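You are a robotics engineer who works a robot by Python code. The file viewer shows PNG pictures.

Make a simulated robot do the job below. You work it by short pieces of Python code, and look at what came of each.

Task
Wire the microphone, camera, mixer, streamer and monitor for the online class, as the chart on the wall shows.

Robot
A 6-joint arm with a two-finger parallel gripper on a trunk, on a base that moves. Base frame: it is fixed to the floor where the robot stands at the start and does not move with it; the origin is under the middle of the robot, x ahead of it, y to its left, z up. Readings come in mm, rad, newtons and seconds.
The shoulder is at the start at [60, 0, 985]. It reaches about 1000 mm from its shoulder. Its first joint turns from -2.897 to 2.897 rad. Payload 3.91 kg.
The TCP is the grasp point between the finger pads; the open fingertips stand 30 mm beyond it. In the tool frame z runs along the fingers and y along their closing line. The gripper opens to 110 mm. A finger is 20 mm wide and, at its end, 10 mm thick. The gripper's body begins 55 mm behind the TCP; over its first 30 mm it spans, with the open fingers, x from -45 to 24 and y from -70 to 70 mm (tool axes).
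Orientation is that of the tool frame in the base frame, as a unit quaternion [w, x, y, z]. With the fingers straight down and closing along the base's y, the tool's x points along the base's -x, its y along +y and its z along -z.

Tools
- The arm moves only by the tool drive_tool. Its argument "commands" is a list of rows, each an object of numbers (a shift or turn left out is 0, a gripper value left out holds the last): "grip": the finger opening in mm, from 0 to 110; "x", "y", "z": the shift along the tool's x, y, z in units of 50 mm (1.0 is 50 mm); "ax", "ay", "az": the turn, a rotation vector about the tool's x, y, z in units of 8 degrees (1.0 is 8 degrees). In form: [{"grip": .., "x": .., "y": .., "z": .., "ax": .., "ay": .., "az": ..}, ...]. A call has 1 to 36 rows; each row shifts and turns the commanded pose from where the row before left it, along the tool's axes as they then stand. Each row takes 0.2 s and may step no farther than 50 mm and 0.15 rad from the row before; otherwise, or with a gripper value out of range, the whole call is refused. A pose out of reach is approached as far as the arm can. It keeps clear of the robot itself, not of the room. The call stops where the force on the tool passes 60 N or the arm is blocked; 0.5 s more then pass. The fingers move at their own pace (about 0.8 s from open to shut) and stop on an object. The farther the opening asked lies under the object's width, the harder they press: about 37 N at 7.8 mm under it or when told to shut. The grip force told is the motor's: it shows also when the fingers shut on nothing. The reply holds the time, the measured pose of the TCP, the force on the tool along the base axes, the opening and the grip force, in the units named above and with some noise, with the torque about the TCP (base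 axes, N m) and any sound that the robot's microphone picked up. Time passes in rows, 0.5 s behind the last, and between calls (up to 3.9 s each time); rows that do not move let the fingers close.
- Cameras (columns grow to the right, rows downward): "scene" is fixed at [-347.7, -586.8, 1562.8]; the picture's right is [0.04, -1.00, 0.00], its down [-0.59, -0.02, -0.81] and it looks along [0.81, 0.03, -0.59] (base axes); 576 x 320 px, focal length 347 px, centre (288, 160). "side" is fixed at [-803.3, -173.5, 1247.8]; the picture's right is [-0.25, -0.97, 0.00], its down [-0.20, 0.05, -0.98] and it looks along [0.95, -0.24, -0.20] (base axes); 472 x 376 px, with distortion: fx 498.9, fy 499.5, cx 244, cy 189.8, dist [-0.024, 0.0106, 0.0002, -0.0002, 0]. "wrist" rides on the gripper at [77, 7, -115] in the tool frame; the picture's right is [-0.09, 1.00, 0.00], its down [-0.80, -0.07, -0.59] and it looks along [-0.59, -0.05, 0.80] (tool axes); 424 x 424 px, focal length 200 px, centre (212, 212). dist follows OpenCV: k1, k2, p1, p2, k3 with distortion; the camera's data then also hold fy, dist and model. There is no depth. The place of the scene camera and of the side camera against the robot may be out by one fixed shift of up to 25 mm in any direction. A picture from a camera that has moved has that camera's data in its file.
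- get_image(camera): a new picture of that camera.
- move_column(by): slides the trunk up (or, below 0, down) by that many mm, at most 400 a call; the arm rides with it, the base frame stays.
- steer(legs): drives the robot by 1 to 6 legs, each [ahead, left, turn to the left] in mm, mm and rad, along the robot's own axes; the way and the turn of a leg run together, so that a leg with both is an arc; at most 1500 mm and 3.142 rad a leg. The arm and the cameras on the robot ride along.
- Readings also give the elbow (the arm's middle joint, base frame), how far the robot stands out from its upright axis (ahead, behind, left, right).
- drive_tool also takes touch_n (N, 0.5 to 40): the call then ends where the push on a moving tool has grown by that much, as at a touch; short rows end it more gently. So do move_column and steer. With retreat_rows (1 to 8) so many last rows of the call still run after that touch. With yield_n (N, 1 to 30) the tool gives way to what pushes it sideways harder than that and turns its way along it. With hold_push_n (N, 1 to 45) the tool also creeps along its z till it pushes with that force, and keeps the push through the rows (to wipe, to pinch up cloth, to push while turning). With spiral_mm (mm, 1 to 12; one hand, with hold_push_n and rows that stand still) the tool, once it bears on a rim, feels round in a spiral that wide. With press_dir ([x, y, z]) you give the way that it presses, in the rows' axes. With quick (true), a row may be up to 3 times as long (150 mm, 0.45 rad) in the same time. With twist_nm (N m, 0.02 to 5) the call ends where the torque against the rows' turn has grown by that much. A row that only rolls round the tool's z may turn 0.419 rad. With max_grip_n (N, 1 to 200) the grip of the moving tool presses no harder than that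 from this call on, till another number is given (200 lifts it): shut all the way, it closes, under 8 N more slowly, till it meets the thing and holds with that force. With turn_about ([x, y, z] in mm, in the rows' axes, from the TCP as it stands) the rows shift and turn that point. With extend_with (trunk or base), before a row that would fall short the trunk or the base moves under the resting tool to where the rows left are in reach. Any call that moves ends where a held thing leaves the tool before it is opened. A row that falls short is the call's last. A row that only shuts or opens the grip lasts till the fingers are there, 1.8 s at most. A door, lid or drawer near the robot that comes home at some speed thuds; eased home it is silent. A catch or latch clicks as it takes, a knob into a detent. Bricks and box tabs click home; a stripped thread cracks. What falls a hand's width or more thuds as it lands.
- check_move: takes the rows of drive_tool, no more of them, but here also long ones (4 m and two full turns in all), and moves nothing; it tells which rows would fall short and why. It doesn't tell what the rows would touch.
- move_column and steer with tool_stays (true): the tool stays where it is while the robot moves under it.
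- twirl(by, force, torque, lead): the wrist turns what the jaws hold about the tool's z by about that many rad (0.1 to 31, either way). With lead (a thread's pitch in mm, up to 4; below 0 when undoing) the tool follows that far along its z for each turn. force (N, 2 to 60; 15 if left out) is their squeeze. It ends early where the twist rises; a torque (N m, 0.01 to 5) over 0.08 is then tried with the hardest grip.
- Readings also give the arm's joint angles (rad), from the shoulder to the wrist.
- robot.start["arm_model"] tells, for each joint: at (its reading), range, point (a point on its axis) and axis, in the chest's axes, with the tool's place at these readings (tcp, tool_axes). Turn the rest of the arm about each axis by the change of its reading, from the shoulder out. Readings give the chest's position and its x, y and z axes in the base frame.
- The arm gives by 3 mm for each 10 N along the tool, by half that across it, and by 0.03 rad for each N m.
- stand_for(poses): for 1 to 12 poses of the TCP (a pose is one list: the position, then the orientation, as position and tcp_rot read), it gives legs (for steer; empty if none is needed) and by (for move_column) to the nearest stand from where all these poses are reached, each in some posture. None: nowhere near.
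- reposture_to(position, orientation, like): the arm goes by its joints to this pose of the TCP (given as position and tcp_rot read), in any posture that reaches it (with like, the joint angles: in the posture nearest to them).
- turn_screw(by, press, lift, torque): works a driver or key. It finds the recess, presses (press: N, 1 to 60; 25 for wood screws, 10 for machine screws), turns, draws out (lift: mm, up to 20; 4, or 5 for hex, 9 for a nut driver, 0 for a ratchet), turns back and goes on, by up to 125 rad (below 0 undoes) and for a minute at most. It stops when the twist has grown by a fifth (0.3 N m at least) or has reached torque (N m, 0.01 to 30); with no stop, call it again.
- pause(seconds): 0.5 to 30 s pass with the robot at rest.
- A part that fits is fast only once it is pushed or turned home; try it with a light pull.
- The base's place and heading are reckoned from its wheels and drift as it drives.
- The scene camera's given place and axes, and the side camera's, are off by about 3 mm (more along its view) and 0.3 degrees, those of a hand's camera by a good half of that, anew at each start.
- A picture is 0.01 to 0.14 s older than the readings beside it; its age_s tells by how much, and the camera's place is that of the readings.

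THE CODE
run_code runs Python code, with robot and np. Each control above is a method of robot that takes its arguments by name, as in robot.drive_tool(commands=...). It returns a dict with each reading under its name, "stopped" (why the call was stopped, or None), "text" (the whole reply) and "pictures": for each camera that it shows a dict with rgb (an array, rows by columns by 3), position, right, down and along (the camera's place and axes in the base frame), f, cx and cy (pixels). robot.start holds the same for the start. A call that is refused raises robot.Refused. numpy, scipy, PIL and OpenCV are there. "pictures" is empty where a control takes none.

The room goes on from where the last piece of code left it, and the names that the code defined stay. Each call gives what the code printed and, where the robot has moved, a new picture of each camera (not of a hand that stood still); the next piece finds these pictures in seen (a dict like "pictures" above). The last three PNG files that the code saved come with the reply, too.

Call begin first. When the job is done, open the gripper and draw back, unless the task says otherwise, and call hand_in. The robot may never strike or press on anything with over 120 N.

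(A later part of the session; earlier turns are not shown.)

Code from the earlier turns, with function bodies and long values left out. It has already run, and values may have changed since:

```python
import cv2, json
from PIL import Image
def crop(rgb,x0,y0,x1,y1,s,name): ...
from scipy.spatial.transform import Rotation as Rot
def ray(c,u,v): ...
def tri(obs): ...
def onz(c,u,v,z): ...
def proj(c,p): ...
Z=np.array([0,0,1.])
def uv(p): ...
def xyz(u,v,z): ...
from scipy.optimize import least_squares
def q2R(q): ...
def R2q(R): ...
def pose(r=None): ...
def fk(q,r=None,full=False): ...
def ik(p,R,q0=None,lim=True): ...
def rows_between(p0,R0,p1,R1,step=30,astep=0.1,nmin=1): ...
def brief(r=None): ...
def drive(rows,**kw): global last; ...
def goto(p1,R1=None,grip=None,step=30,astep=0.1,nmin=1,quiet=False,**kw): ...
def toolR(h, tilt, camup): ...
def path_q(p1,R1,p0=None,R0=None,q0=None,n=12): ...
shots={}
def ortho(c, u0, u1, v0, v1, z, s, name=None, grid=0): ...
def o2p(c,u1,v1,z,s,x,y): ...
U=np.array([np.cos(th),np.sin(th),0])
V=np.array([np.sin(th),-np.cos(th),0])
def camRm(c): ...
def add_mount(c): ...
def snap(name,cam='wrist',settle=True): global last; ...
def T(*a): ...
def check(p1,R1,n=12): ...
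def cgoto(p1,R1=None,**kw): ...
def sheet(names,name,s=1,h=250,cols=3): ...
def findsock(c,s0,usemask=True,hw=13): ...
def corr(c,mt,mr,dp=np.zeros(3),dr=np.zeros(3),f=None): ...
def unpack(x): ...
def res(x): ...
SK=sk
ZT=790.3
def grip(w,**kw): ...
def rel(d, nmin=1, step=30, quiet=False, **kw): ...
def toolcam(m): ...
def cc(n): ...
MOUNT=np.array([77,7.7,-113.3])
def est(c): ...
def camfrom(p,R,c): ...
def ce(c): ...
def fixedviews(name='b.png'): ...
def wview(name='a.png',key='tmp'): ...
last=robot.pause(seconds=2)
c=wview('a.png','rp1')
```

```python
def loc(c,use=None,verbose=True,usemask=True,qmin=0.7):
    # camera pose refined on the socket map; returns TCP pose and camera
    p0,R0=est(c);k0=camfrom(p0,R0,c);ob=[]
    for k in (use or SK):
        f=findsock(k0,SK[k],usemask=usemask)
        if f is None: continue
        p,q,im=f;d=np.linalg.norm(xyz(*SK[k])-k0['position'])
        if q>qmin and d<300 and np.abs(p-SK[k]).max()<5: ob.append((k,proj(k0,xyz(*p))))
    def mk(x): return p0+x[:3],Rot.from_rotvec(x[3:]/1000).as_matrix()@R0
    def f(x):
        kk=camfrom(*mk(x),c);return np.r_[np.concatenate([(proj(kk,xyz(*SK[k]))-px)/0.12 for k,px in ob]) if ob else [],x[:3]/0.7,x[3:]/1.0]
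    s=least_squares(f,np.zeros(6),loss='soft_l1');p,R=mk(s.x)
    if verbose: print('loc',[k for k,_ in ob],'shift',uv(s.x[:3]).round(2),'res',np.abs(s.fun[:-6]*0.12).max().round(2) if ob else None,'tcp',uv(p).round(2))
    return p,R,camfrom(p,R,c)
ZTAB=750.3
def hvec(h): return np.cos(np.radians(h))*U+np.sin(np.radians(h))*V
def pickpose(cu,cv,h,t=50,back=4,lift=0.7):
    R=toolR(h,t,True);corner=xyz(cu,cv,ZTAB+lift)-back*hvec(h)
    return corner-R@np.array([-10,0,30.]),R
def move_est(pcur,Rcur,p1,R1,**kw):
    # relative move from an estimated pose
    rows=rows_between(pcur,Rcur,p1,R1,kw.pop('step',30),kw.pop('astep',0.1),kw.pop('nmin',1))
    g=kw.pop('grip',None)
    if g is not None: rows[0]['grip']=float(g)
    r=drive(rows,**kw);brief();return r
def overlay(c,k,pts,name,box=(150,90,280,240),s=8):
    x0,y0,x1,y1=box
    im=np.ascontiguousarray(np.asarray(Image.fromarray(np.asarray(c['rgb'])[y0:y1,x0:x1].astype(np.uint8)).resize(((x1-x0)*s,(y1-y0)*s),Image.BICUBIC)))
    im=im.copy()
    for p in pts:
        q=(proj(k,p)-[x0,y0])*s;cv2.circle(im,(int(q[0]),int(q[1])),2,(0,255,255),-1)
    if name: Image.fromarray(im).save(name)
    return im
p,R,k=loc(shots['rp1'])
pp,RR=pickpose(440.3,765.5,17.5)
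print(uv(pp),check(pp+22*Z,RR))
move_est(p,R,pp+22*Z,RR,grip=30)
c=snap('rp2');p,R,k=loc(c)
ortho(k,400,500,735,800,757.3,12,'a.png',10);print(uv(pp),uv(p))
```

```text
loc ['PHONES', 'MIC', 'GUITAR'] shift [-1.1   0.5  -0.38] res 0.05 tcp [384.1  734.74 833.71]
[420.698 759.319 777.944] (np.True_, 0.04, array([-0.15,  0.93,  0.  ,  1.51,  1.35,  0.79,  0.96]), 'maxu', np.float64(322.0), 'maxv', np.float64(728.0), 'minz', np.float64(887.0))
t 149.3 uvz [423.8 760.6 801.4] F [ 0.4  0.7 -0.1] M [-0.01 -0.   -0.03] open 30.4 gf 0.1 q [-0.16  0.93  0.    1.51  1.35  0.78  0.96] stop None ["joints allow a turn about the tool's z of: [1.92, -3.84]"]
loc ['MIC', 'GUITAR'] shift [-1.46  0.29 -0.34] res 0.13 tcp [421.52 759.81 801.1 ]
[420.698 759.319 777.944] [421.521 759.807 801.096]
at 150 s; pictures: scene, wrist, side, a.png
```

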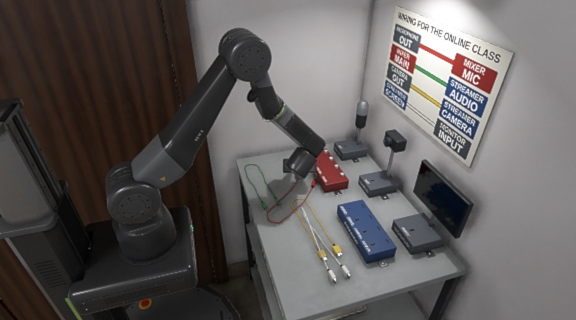

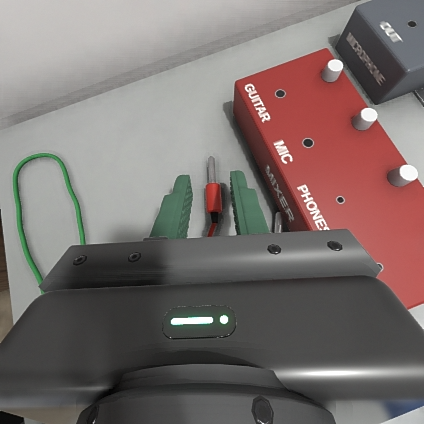

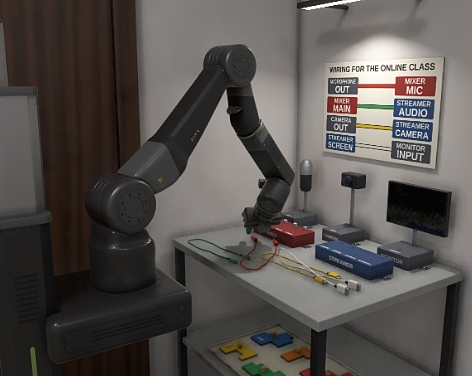

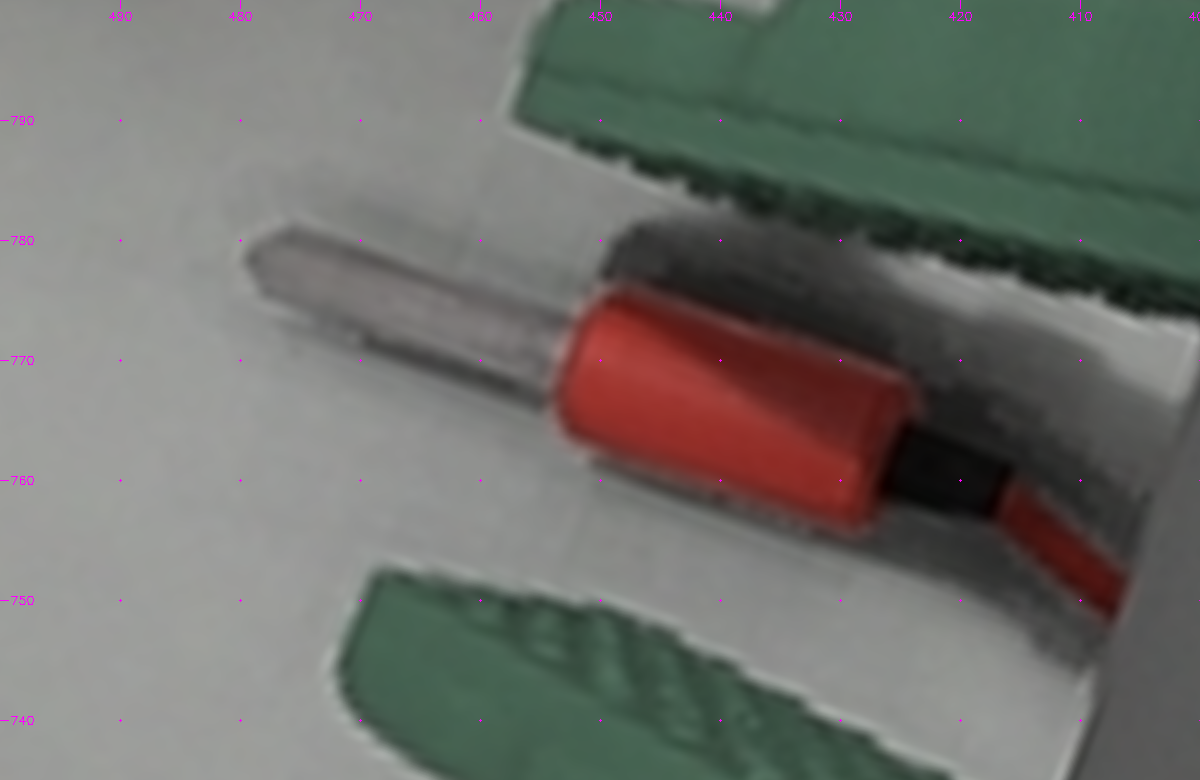

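```python
def descend_and_grip(p,R,pp,RR,name):
    move_est(p,R,pp+4*Z,RR,step=8)
    r=rel((0,0,-8),nmin=16,touch_n=2.5)
    c=snap(name+'_t');loc(c)
    rel((0,0,0.6),quiet=True)
    c=snap(name+'_o');loc(c)
    grip(0);brief()
    c=snap(name+'_g');p,R,k=loc(c);return c,p,R,k
pp,RR=pickpose(439.2,765.8,17.6)
c,p,R,k=descend_and_grip(p,R,pp,RR,'r1')
ortho(k,400,500,735,800,757.3,12,'a.png',10);
```

```text
t 150.8 uvz [422.  758.7 781.1] F [ 0.8 -0.1 -0.6] M [-0.01  0.01  0.02] open 30.4 gf 0.1 q [-0.15  0.98  0.    1.5   1.38  0.78  0.91] stop None ["joints allow a turn about the tool's z of: [2.094, -3.84]"]
t 153.9 uvz [420.7 757.4 777.3] F [-0.4 -0.4 -0.6] M [-0.   -0.03 -0.01] open 30.4 gf 0.1 q [-0.15  0.98  0.    1.5   1.39  0.78  0.9 ] stop stopped in row 13: the force on the tool changed by as much as was asked; the commanded pose now lies on the row's line, as far along as the tool got ["joints allow a turn about the tool's z of: [2.094, -3.84]", "stopped in row 13: the force on the tool changed by as much as was asked; the commanded pose now lies on the row's line, as far along as the tool got"]
loc ['PHONES', 'MIC', 'GUITAR'] shift [-1.18  0.37 -0.21] res 0.04 tcp [419.19 757.84 777.18]
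loc ['PHONES', 'MIC', 'GUITAR'] shift [-1.07 -0.3   0.11] res 0.08 tcp [418.53 758.46 777.32]
t 156.3 uvz [421.5 758.6 777.4] F [-0.3  0.4 -0.7] M [-0.01  0.02  0.03] open 12.5 gf 36.6 q [-0.15  0.98  0.    1.5   1.38  0.78  0.9 ] stop None ['mean force: [0.08, -0.37, -0.08]', "joints allow a turn about the tool's z of: [2.094, -3.84]"]
loc ['PHONES', 'MIC', 'GUITAR'] shift [-1.02 -0.45  0.36] res 0.02 tcp [419.1  758.16 777.75]
at 157 s; pictures: scene, wrist, side, a.png
```

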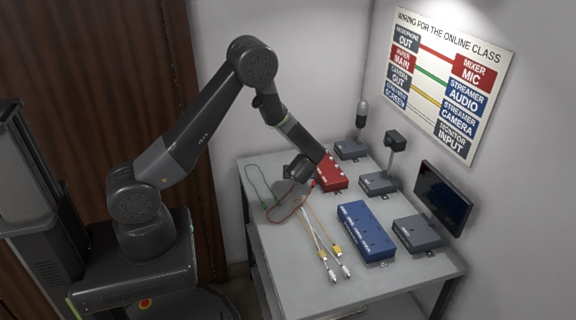

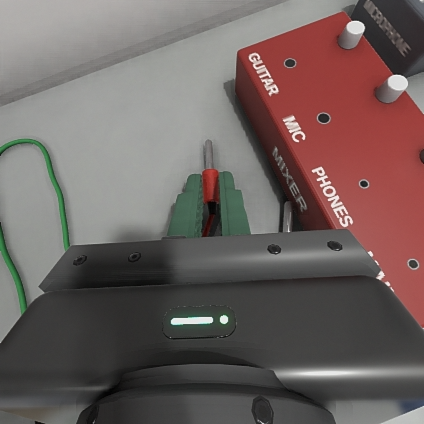

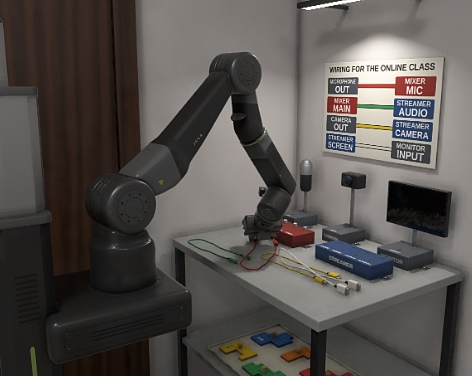

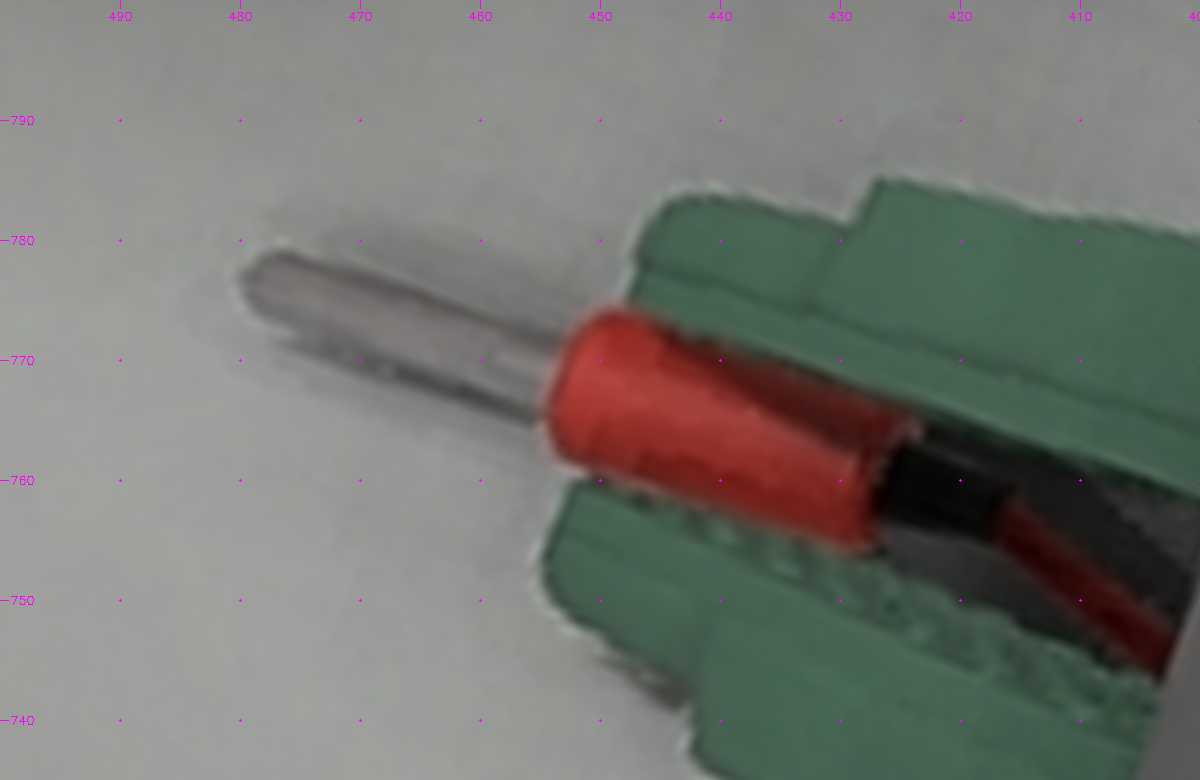

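```python
TIP=R.T@(xyz(480,777.2,757.3)-p);AXS=R.T@hvec(17.6);print(TIP,AXS)
TC=toolcam(MOUNT)
def inspose(sock,h,gap,TIP=None,AXS=None):
    TIP=globals()['TIP'] if TIP is None else TIP;AXS=globals()['AXS'] if AXS is None else AXS
    t=np.degrees(np.arctan2(AXS[0],AXS[2]));R=toolR(h,t,False)
    a=R@AXS;w=np.cross(a,-Z);R=Rot.from_rotvec(w).as_matrix()@R
    return xyz(*sock)+gap*Z-R@TIP,R
pi_,Ri=inspose(SK['MOUT'],72,25);print(uv(pi_))
rel((-10,-5,70),step=12)
cgoto(xyz(420,770,910),toolR(17.6,0,True),step=15)
print(check(xyz(440,830,920),toolR(72,0,False)))
cgoto(xyz(440,830,920),toolR(72,0,False),step=15)
c=snap('r1a');im1=overlay(c,TC,[TIP,TIP-29*AXS],None,(170,120,250,220),8);im0=overlay(shots['r1_g'],TC,[TIP,TIP-29*AXS],None,(170,120,250,220),8)
Image.fromarray(np.hstack([im0,im1])).save('a.png');fixedviews()
print(check(pi_,Ri))
```

```text
[25.529 -0.188 61.946] [0.645 0.    0.764]
[505.868 962.49  879.107]
t 158.6 uvz [410.3 754.  847.7] F [-0.2  1.4 -0.5] M [0.01 0.01 0.01] open 12.5 gf 36.8 q [-0.14  0.82  0.    1.54  1.26  0.82  1.07] stop None ["joints allow a turn about the tool's z of: [1.92, -4.014]"]
t 160.9 uvz [420.6 770.8 910.2] F [ 0.2 -0.4 -0.8] M [-0.02  0.    0.01] open 12.5 gf 36.8 q [-0.49  0.75  0.    1.32  0.01  1.07  2.36] stop None ["joints allow a turn about the tool's z of: [0.524, -5.236]"]
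(np.True_, 0.19, array([-0.48,  0.87,  0.  ,  1.07,  0.  ,  1.2 ,  0.16]), 'maxu', np.float64(440.0), 'maxv', np.float64(830.0), 'minz', np.float64(1046.0))
t 165.7 uvz [439.6 829.2 918.5] F [ 0.4 -0.4 -0.2] M [-0.01 -0.    0.  ] open 12.5 gf 36.6 q [-0.48  0.86  0.    1.08 -0.    1.2   0.16] stop None ["joints allow a turn about the tool's z of: [2.793, -3.142]"]
(np.True_, 0.09, array([-0.5 ,  1.02,  0.  ,  1.12, -0.37,  0.33,  0.49]), 'maxu', np.float64(479.0), 'maxv', np.float64(880.0), 'minz', np.float64(982.0))
at 166 s; pictures: scene, wrist, side, a.png, b.png
```

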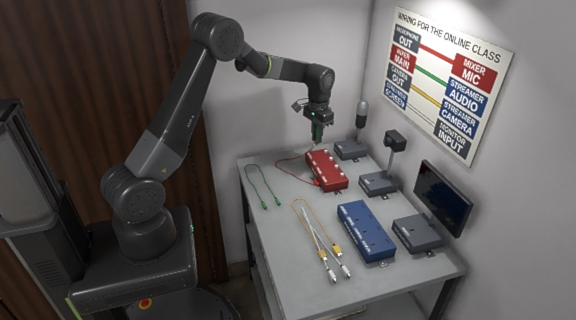

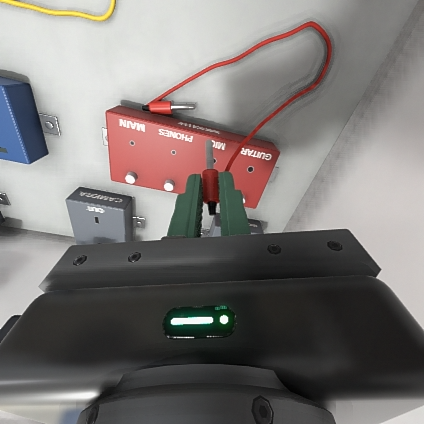

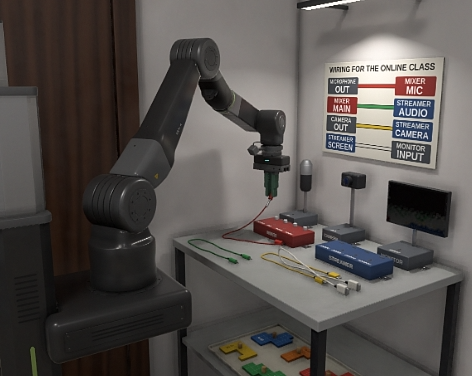

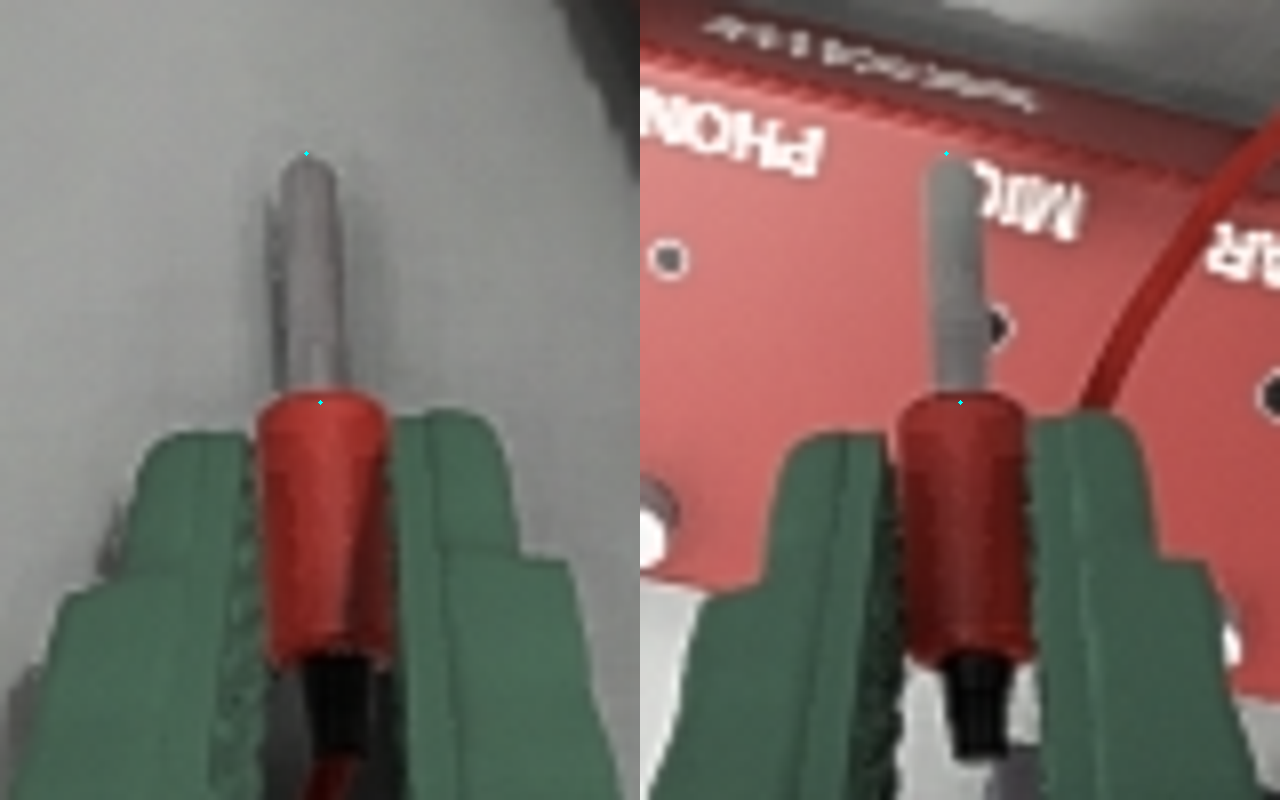

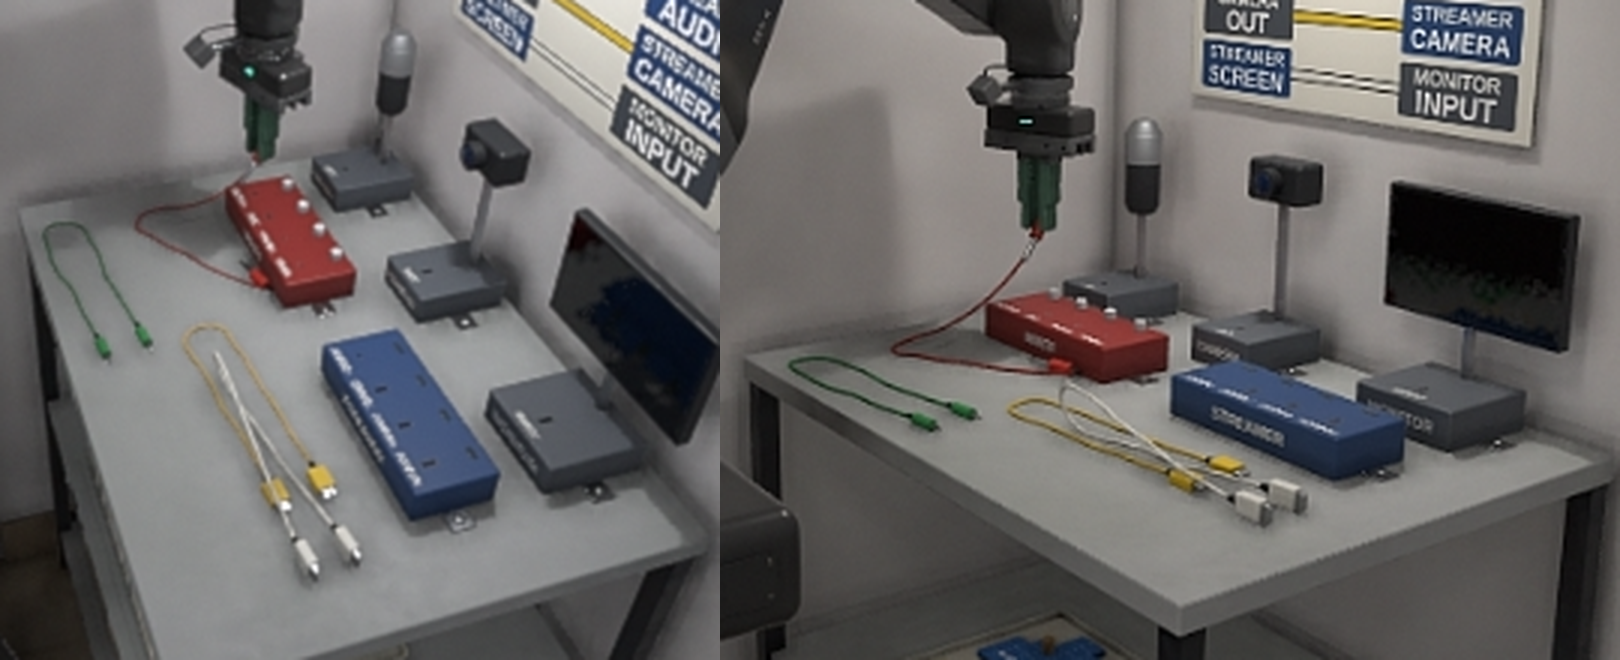

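```python
f=findsock(cc('s7'),SK['MOUT']);print(f[0],f[1])
f=findsock(loc(shots['rp2'])[2],SK['MOUT']);print(f and f[:2])
SK['MOUT']=np.array([512.0,982.8,ZT])
pi_,Ri=inspose(SK['MOUT'],72,25)
cgoto(pi_+xyz(-15,-45,15),Ri,step=15,quiet=True)
cgoto(pi_,Ri,step=12)
c=wview('a.png','r1b');p,R,k=loc(c,use=['MIC','GUITAR','PHONES','MAIN'])
f=findsock(k,SK['MOUT'],usemask=False);print(f[:2]);print('tip',uv(p+R@TIP),'axis',uv(R@AXS))
overlay(c,k,[p+R@TIP,xyz(*SK['MOUT'])],'c.png',(160,80,260,200),8);fixedviews()
```

```text
[512.667 983.167 790.304] 0.9054583630367606
loc ['MIC', 'GUITAR'] shift [-1.46  0.29 -0.34] res 0.13 tcp [421.52 759.81 801.1 ]
None
t 169.9 uvz [505.2 961.6 879.9] F [ 1.1 -0.1  0.1] M [0.02 0.01 0.02] open 12.5 gf 36.7 q [-0.5   1.02  0.    1.12 -0.36  0.34  0.48] stop None ["joints allow a turn about the tool's z of: [2.443, -3.491]"]
loc [] shift [0. 0. 0.] res None tcp [504.3  962.43 879.89]
(array([515.083, 985.467, 790.3  ]), np.float64(0.7847104812044218))
tip [510.13  981.609 815.964] axis [-0.005 -0.005 -1.   ]
at 170 s; pictures: scene, wrist, side, a.png, c.png, b.png
```

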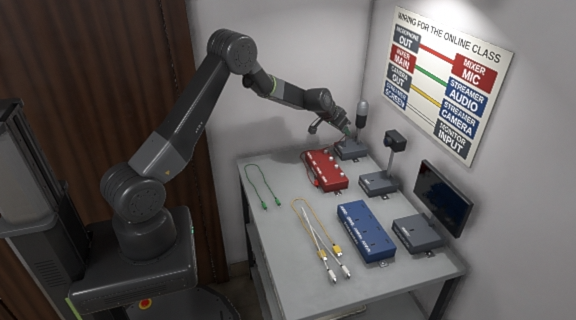

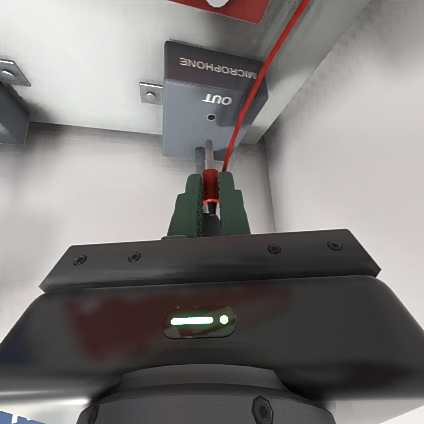

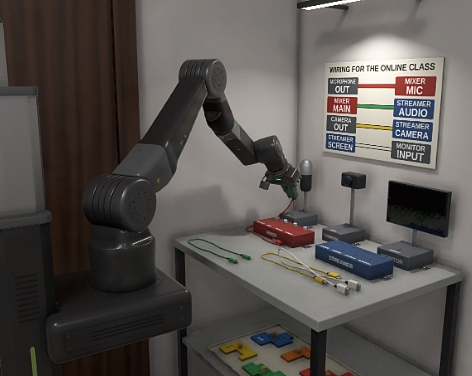

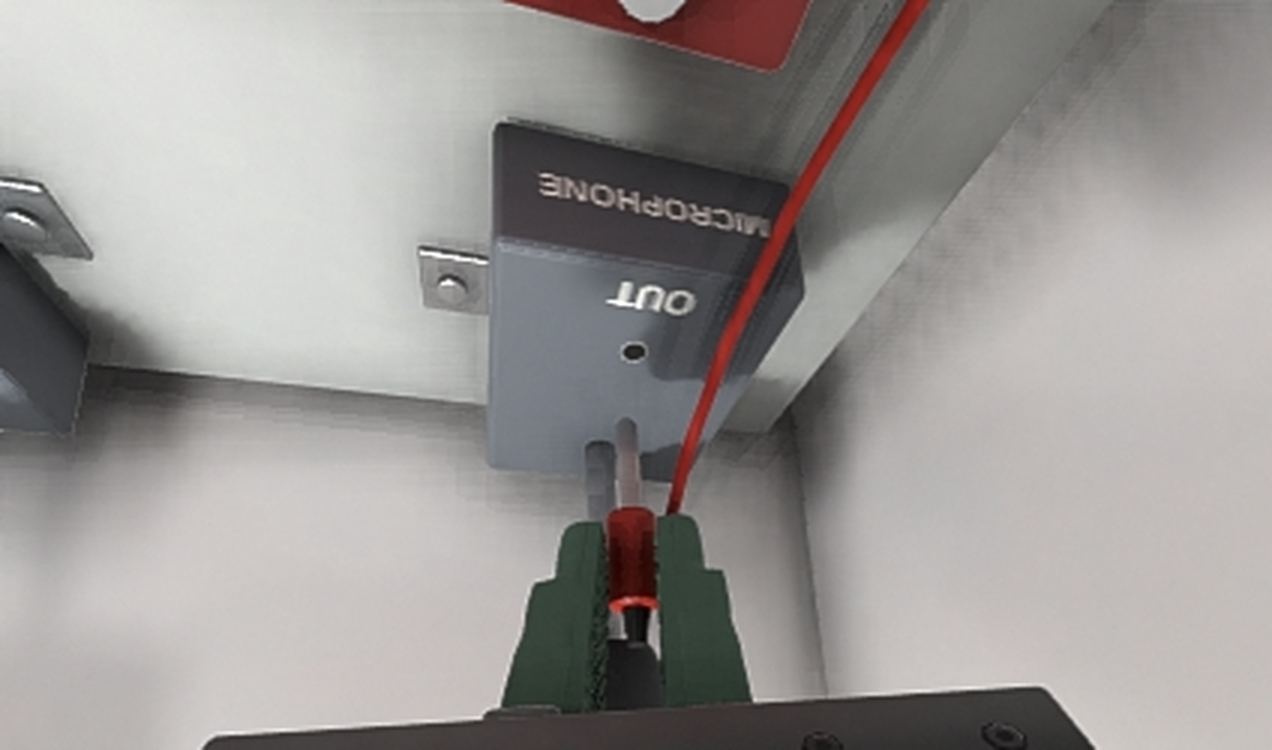

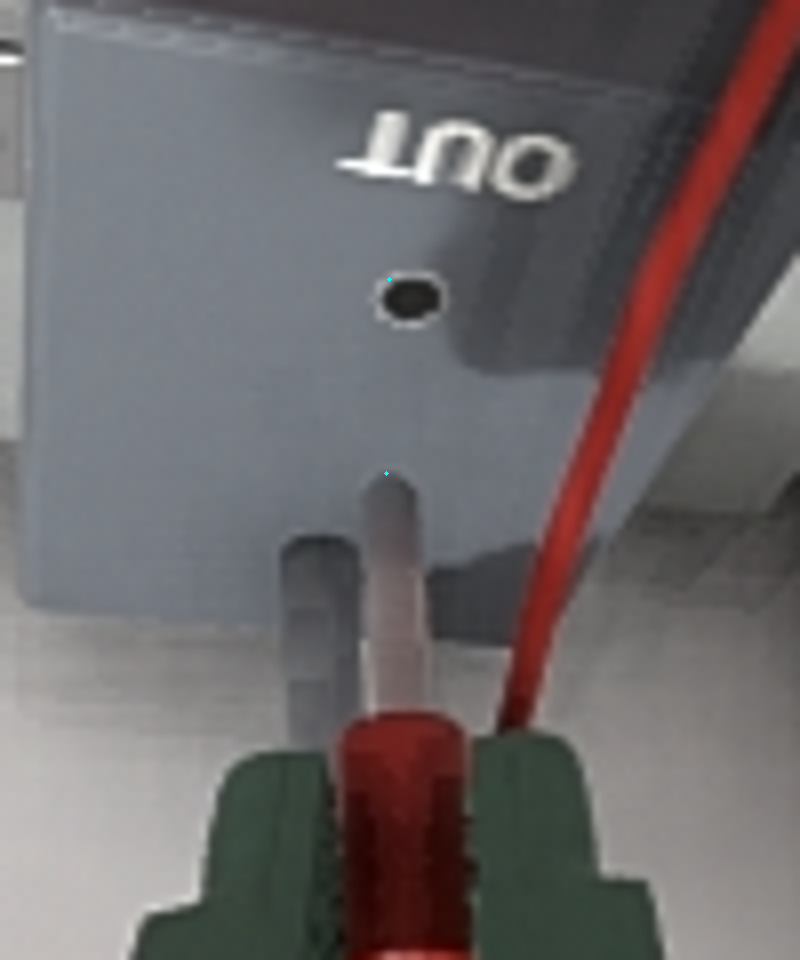

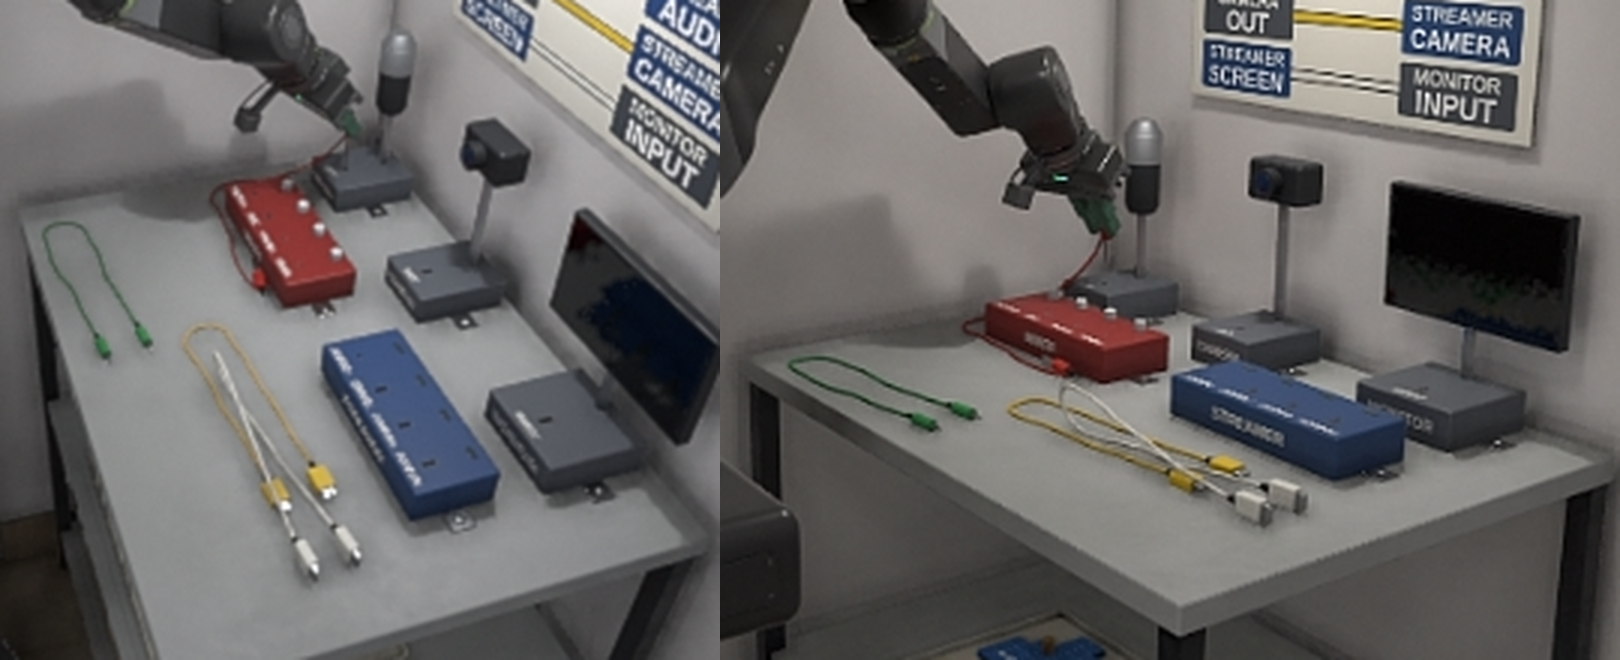

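```python
def aim(sname,key='tmp',show=True,box=(175,105,245,185)):
    c=snap(key);p,R,k=loc(c,use=[s for s in SK if s!=sname],verbose=False)
    f=findsock(k,SK[sname],usemask=False,hw=11);tip=uv(p+R@TIP)
    d=f[0]-tip
    print('sock seen',(f[0]-SK[sname]).round(2),'q',round(f[1],2),'tip',tip.round(2),'d',d.round(2),'axis',uv(R@AXS).round(3),'yaxis',uv(R[:,1]).round(3))
    if show: overlay(c,k,[p+R@TIP,xyz(*f[0]),xyz(tip[0],tip[1],ZT)],'c.png',box,12)
    return d,p,R
def shift(d,R=None,**kw):
    R=pose()[1] if R is None else R
    return move_est(np.zeros(3),R,xyz(*d),R,**kw)
d,p,R=aim('MOUT');shift([d[0],d[1],d[2]+9],R,step=6)
d,p,R=aim('MOUT');shift([d[0],d[1],d[2]+6],R,step=6)
d,p,R=aim('MOUT')
```

```text
sock seen [3.08 2.58 0.  ] q 0.7 tip [510.32 981.34 815.76] d [  4.76   4.04 -25.46] axis [-0.005 -0.005 -1.   ] yaxis [ 0.95  -0.312 -0.004]
t 171.8 uvz [509.8 965.7 863.7] F [0.4 0.1 0.7] M [-0.01  0.02 -0.02] open 12.5 gf 37.0 q [-0.51  1.05  0.    1.1  -0.38  0.32  0.5 ] stop None ["joints allow a turn about the tool's z of: [2.443, -3.491]"]
sock seen [2.25 1.17 0.  ] q 0.64 tip [514.21 984.4  799.91] d [ 0.04 -0.44 -9.61] axis [-0.005 -0.005 -1.   ] yaxis [ 0.95  -0.312 -0.003]
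t 172.9 uvz [510.2 965.2 860. ] F [-0.  -0.2  0.4] M [-0.    0.01  0.  ] open 12.5 gf 36.7 q [-0.51  1.06  0.    1.11 -0.39  0.31  0.51] stop None ["joints allow a turn about the tool's z of: [2.443, -3.491]"]
sock seen [3.08 0.08 0.  ] q 0.48 tip [515.43 982.94 795.17] d [-0.35 -0.06 -4.87] axis [-0.005 -0.006 -1.   ] yaxis [ 0.95  -0.312 -0.003]
at 173 s; pictures: scene, wrist, side, c.png
```

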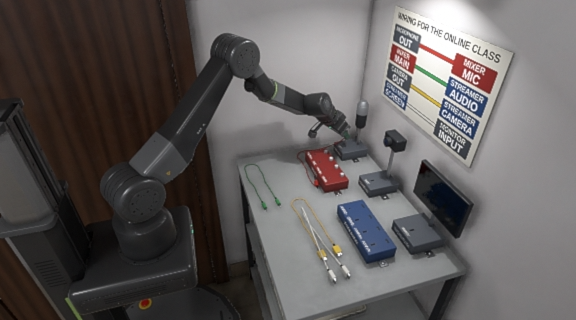

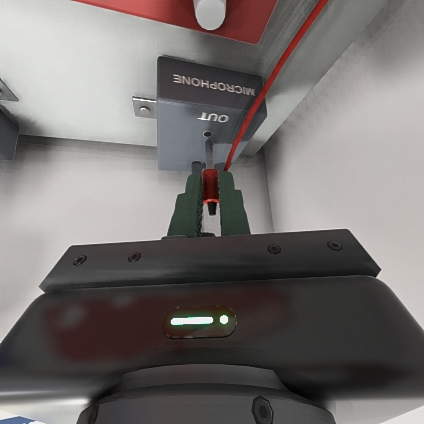

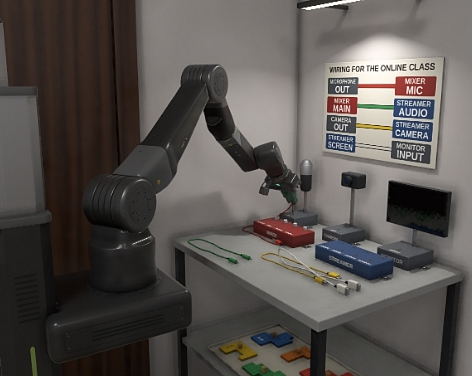

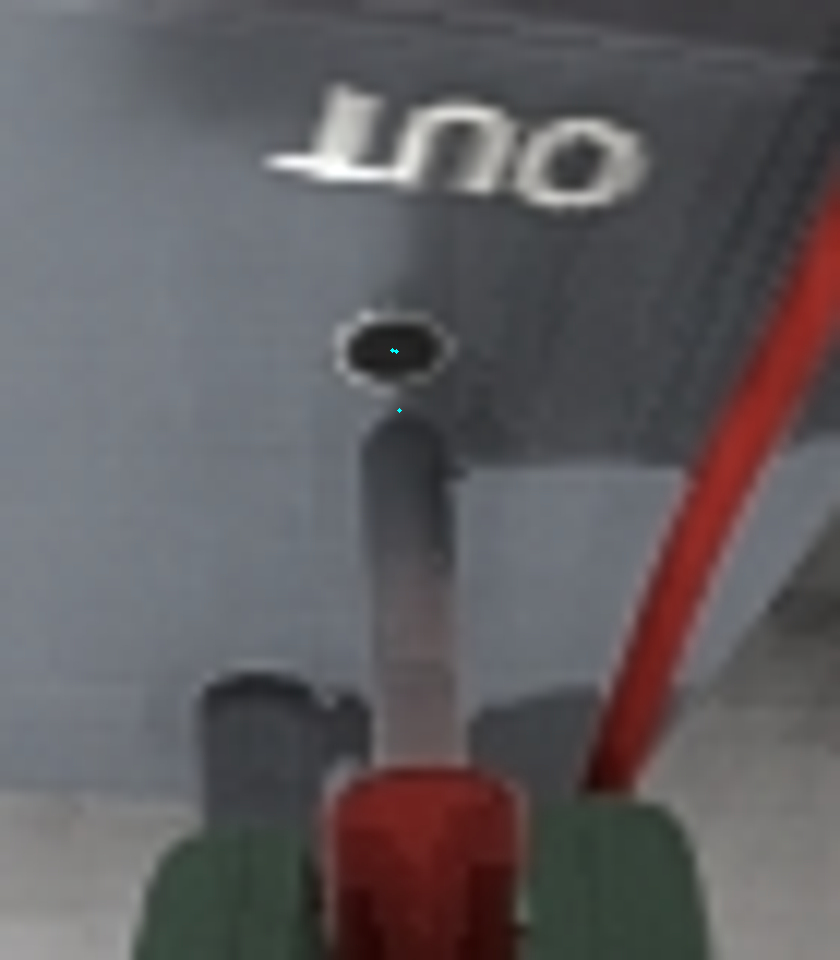

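```python
def meanF():
    global last
    last=robot.pause(seconds=1.0)
    F=uv(last.get('mean force',last['contact_force']));return F
shift([-0.3,-0.2,0],R)
shift([0,0,-14],R,nmin=14,touch_n=6)
print(meanF());d,p,R=aim('MOUT')
```

```text
t 173.6 uvz [510.3 964.9 859.8] F [-0.1  1.2 -0.7] M [-0.   -0.02 -0.01] open 12.5 gf 37.1 q [-0.51  1.06  0.    1.11 -0.4   0.31  0.52] stop None ["joints allow a turn about the tool's z of: [2.443, -3.491]"]
t 176.7 uvz [508.9 964.1 846.7] F [-2.3 -2.8  2.1] M [ 0.12 -0.1   0.01] open 12.5 gf 36.9 q [-0.5   1.08  0.    1.11 -0.42  0.3   0.54] stop None ["joints allow a turn about the tool's z of: [2.443, -3.491]"]
[-1.964 -2.21   1.03 ]
sock seen [ 2.08 -0.17  0.  ] q 0.36 tip [514.06 982.93 781.98] d [ 0.02 -0.3   8.32] axis [-0.009 -0.009 -1.   ] yaxis [ 0.951 -0.309 -0.006]
at 178 s; pictures: scene, wrist, side, c.png
```

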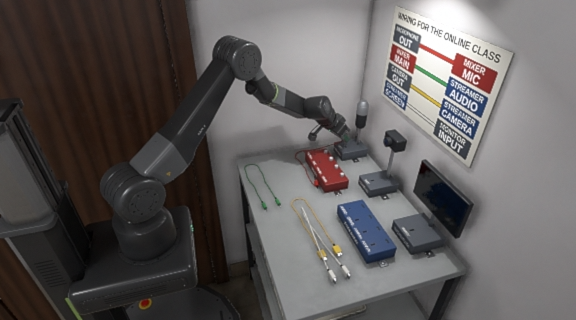

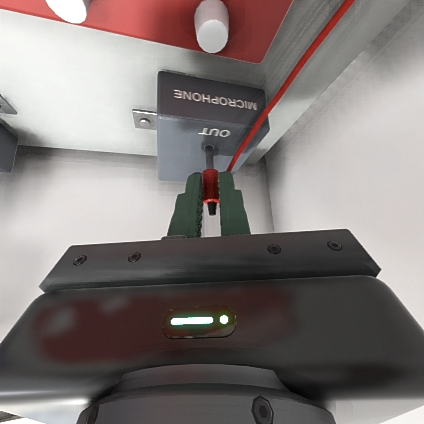

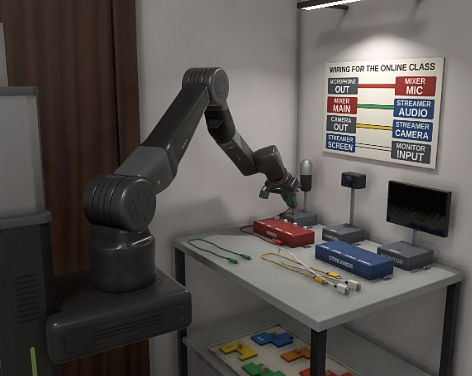

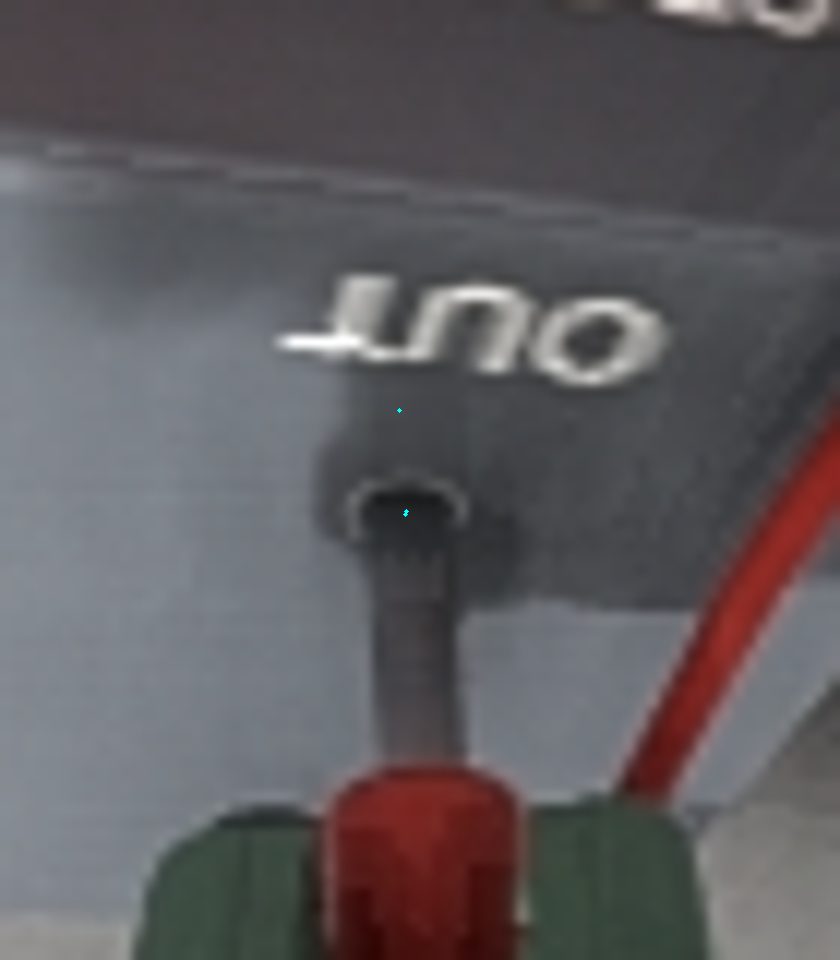

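```python
def quietshift(d,**kw):
    R=pose()[1];return drive(rows_between(np.zeros(3),R,xyz(*d),R,30,0.1,kw.pop('nmin',1)),**kw)
def sounds(r): return [l for l in r['text'].split('\n') if 'sound' in l.lower() or 'click' in l.lower() or 'heard' in l.lower()]
def push(steps,dz,fmax,gain=0.2):
    F=meanF()
    for i in range(steps):
        lat=np.clip(F[:2]*gain,-0.6,0.6)*(np.abs(F[:2])>0.7)
        r=quietshift([lat[0],lat[1],-dz],nmin=max(1,int(np.ceil(dz/0.7))));snd=sounds(r);st=r['stopped']
        F=meanF();snd+=sounds(last);p,R=pose()
        print(i,'tip',uv(p+R@TIP).round(1),'F',F.round(1),'M',uv(last['moment']).round(2),snd,st)
        if F[2]>fmax or st: break
    return F
push(4,4,8)
d,p,R=aim('MOUT')
```

```text
0 tip [515.1 985.4 779.2] F [-2.  -2.6  2.8] M [ 0.08 -0.11 -0.01] [] None
1 tip [515.1 984.7 775.3] F [-0.7 -1.7  2.8] M [ 0.06 -0.03 -0.03] [] None
2 tip [515.4 983.2 772.7] F [-0.6 -0.3  3.2] M [-0.04 -0.03 -0.03] [] None
3 tip [514.9 983.9 770.5] F [-1.2 -1.5  8.5] M [-0.09  0.    0.  ] [] None
sock seen [2.08 2.42 0.  ] q 0.36 tip [513.76 984.19 770.49] d [ 0.33  1.02 19.81] axis [-0.003  0.002 -1.   ] yaxis [ 0.95  -0.312 -0.004]
at 189 s; pictures: scene, wrist, side, c.png
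```

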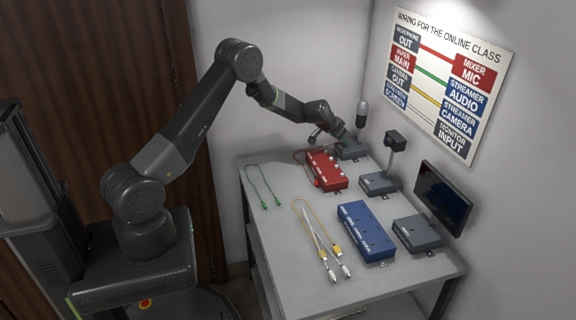

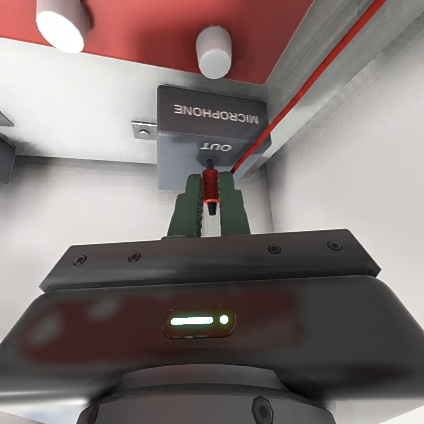

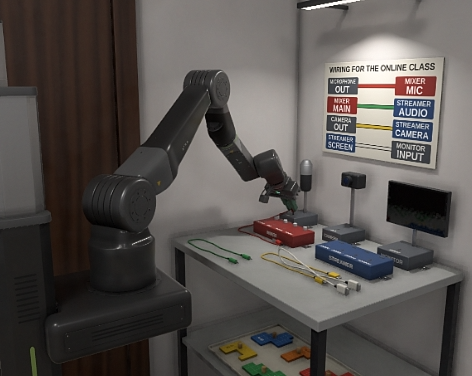

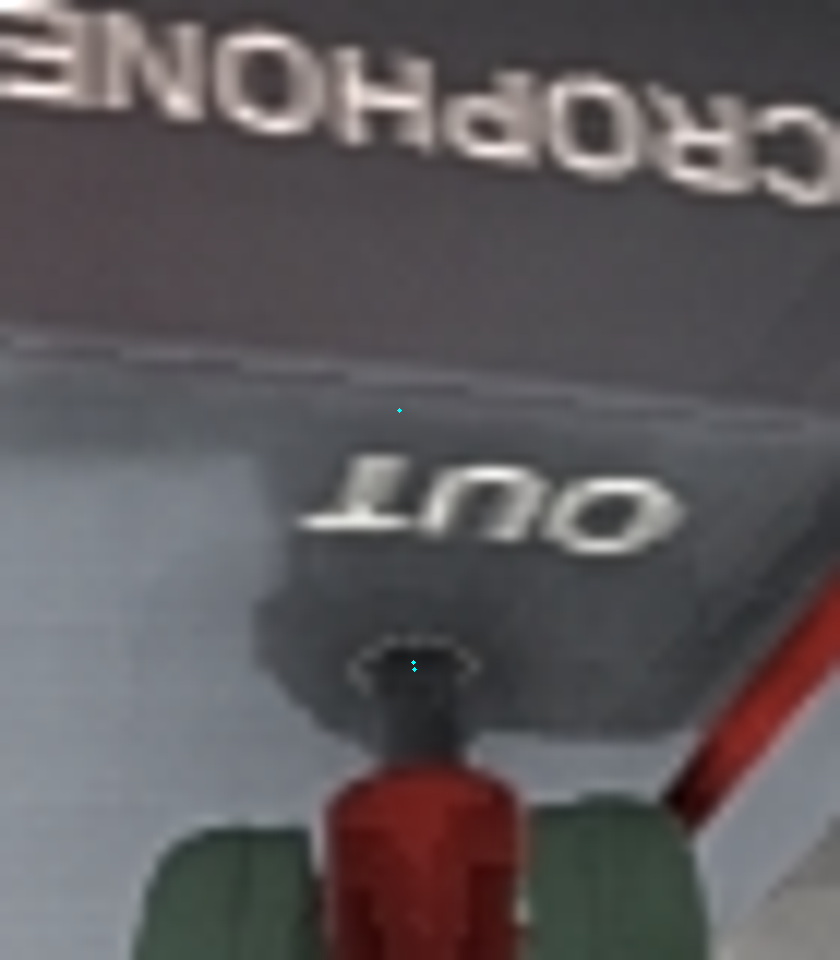

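```python
push(9,2,20)
d,p,R=aim('MOUT');print(last['text'])
```

```text
0 tip [515.5 984.1 769.2] F [-1.2 -1.8  9.9] M [-0.09  0.    0.  ] [] None
1 tip [514.1 984.1 766.7] F [-1.3 -1.5  7.9] M [-0.08 -0.01 -0.03] [] None
2 tip [514.4 983.7 764. ] F [-1.  -0.2  8.2] M [-0.14  0.04 -0.03] [] None
3 tip [515.5 985.1 761.3] F [-0.8 -1.5  8.2] M [-0.06  0.05 -0.04] [] None
4 tip [515.4 985.1 760.2] F [ 0.6 -0.7  7.9] M [-0.11  0.09  0.02] ['heard: snap'] None
5 tip [515.  983.9 760.1] F [0.3 0.2 8.2] M [-0.2   0.06  0.  ] [] None
6 tip [515.3 984.  758.7] F [-0.   0.2 11. ] M [-0.25  0.07 -0.04] [] None
7 tip [515.2 984.  758.7] F [-0.  -1.9 14.7] M [-0.21  0.16  0.05] [] None
8 tip [515.2 984.  758.6] F [-0.  -1.7 16.1] M [-0.2   0.12  0.02] [] None
sock seen [2.75 1.   0.  ] q 0.39 tip [514.48 982.94 759.18] d [ 0.27  0.86 31.12] axis [ 0.003  0.01  -1.   ] yaxis [ 0.949 -0.314 -0.001]
t: 206.7
position: [771.1, -770.3, 822.2]
tcp_rot: [0.309, 0.429, 0.833, -0.16]
contact_force: [-0.4, 1.8, 15.9]
mean force: [-0.46, 2.05, 16.19]
moment: [-0.2, -0.17, 0.03]
opening: 12.5
grip_force: 37.1
joint angles: [-0.496, 1.115, 0.0, 1.147, -0.565, 0.206, 0.684]
elbow: [541.4, -433.4, 1217.4]
trunk travel left (down, up): [-400.0, 140.0]
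robot x, y, heading: [267.4, -119.8, -1.274]
stands out: [799.0, 280.0, 350.0, 280.0]
chest position: [265.7, -119.8, 984.7]
chest axes: [[0.2886, -0.9575, -0.0001], [0.9575, 0.2886, -0.0005], [0.0005, 0.0001, 1.0]]
at 207 s; pictures: scene, wrist, side, c.png
```

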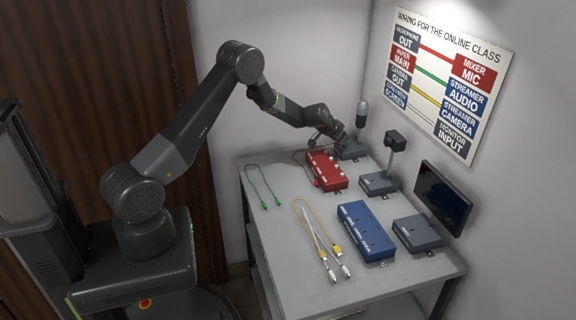

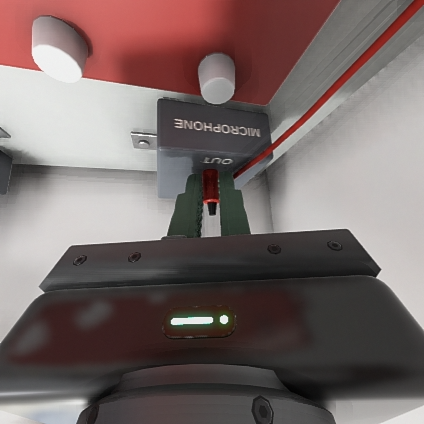

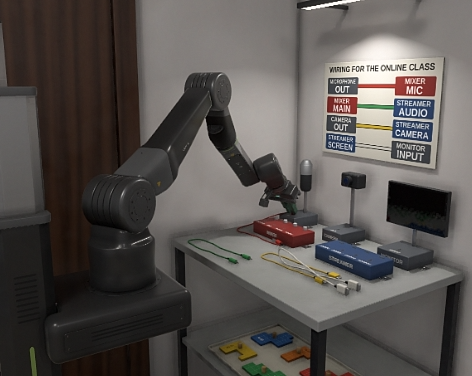

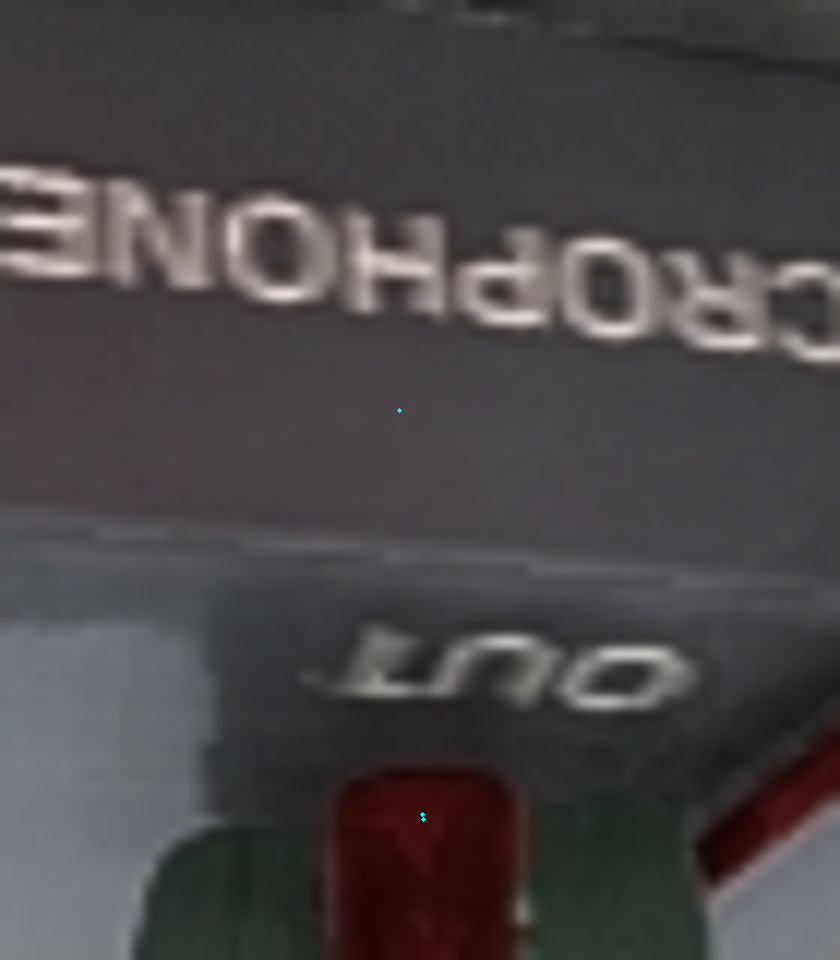

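```python
def unload():
    for i in range(5):
        F=meanF()
        if abs(F[2])<1.5 and np.abs(F[:2]).max()<2: break
        quietshift([np.clip(F[0]*0.2,-1,1),np.clip(F[1]*0.2,-1,1),np.clip(F[2]*0.35,-4,5)],nmin=3)
    print('unloaded',F.round(1))
def release(w=28,back=45,up=15):
    unload();grip(w);p,R=pose()
    goto(p-R[:,2]*back+up*Z,R,step=8)
release()
c=wview('a.png','r1done');fixedviews()
```

```text
unloaded [ 0.   2.6 -0. ]
t 218.2 uvz [500.  935.1 872.1] F [-1.2  0.1  0.3] M [ 0.03  0.01 -0.01] open 28.4 gf 0.0 q [-0.51  0.98  0.    1.25 -0.51  0.25  0.64] stop None ["joints allow a turn about the tool's z of: [2.443, -3.665]"]
at 219 s; pictures: scene, wrist, side, a.png, b.png
```

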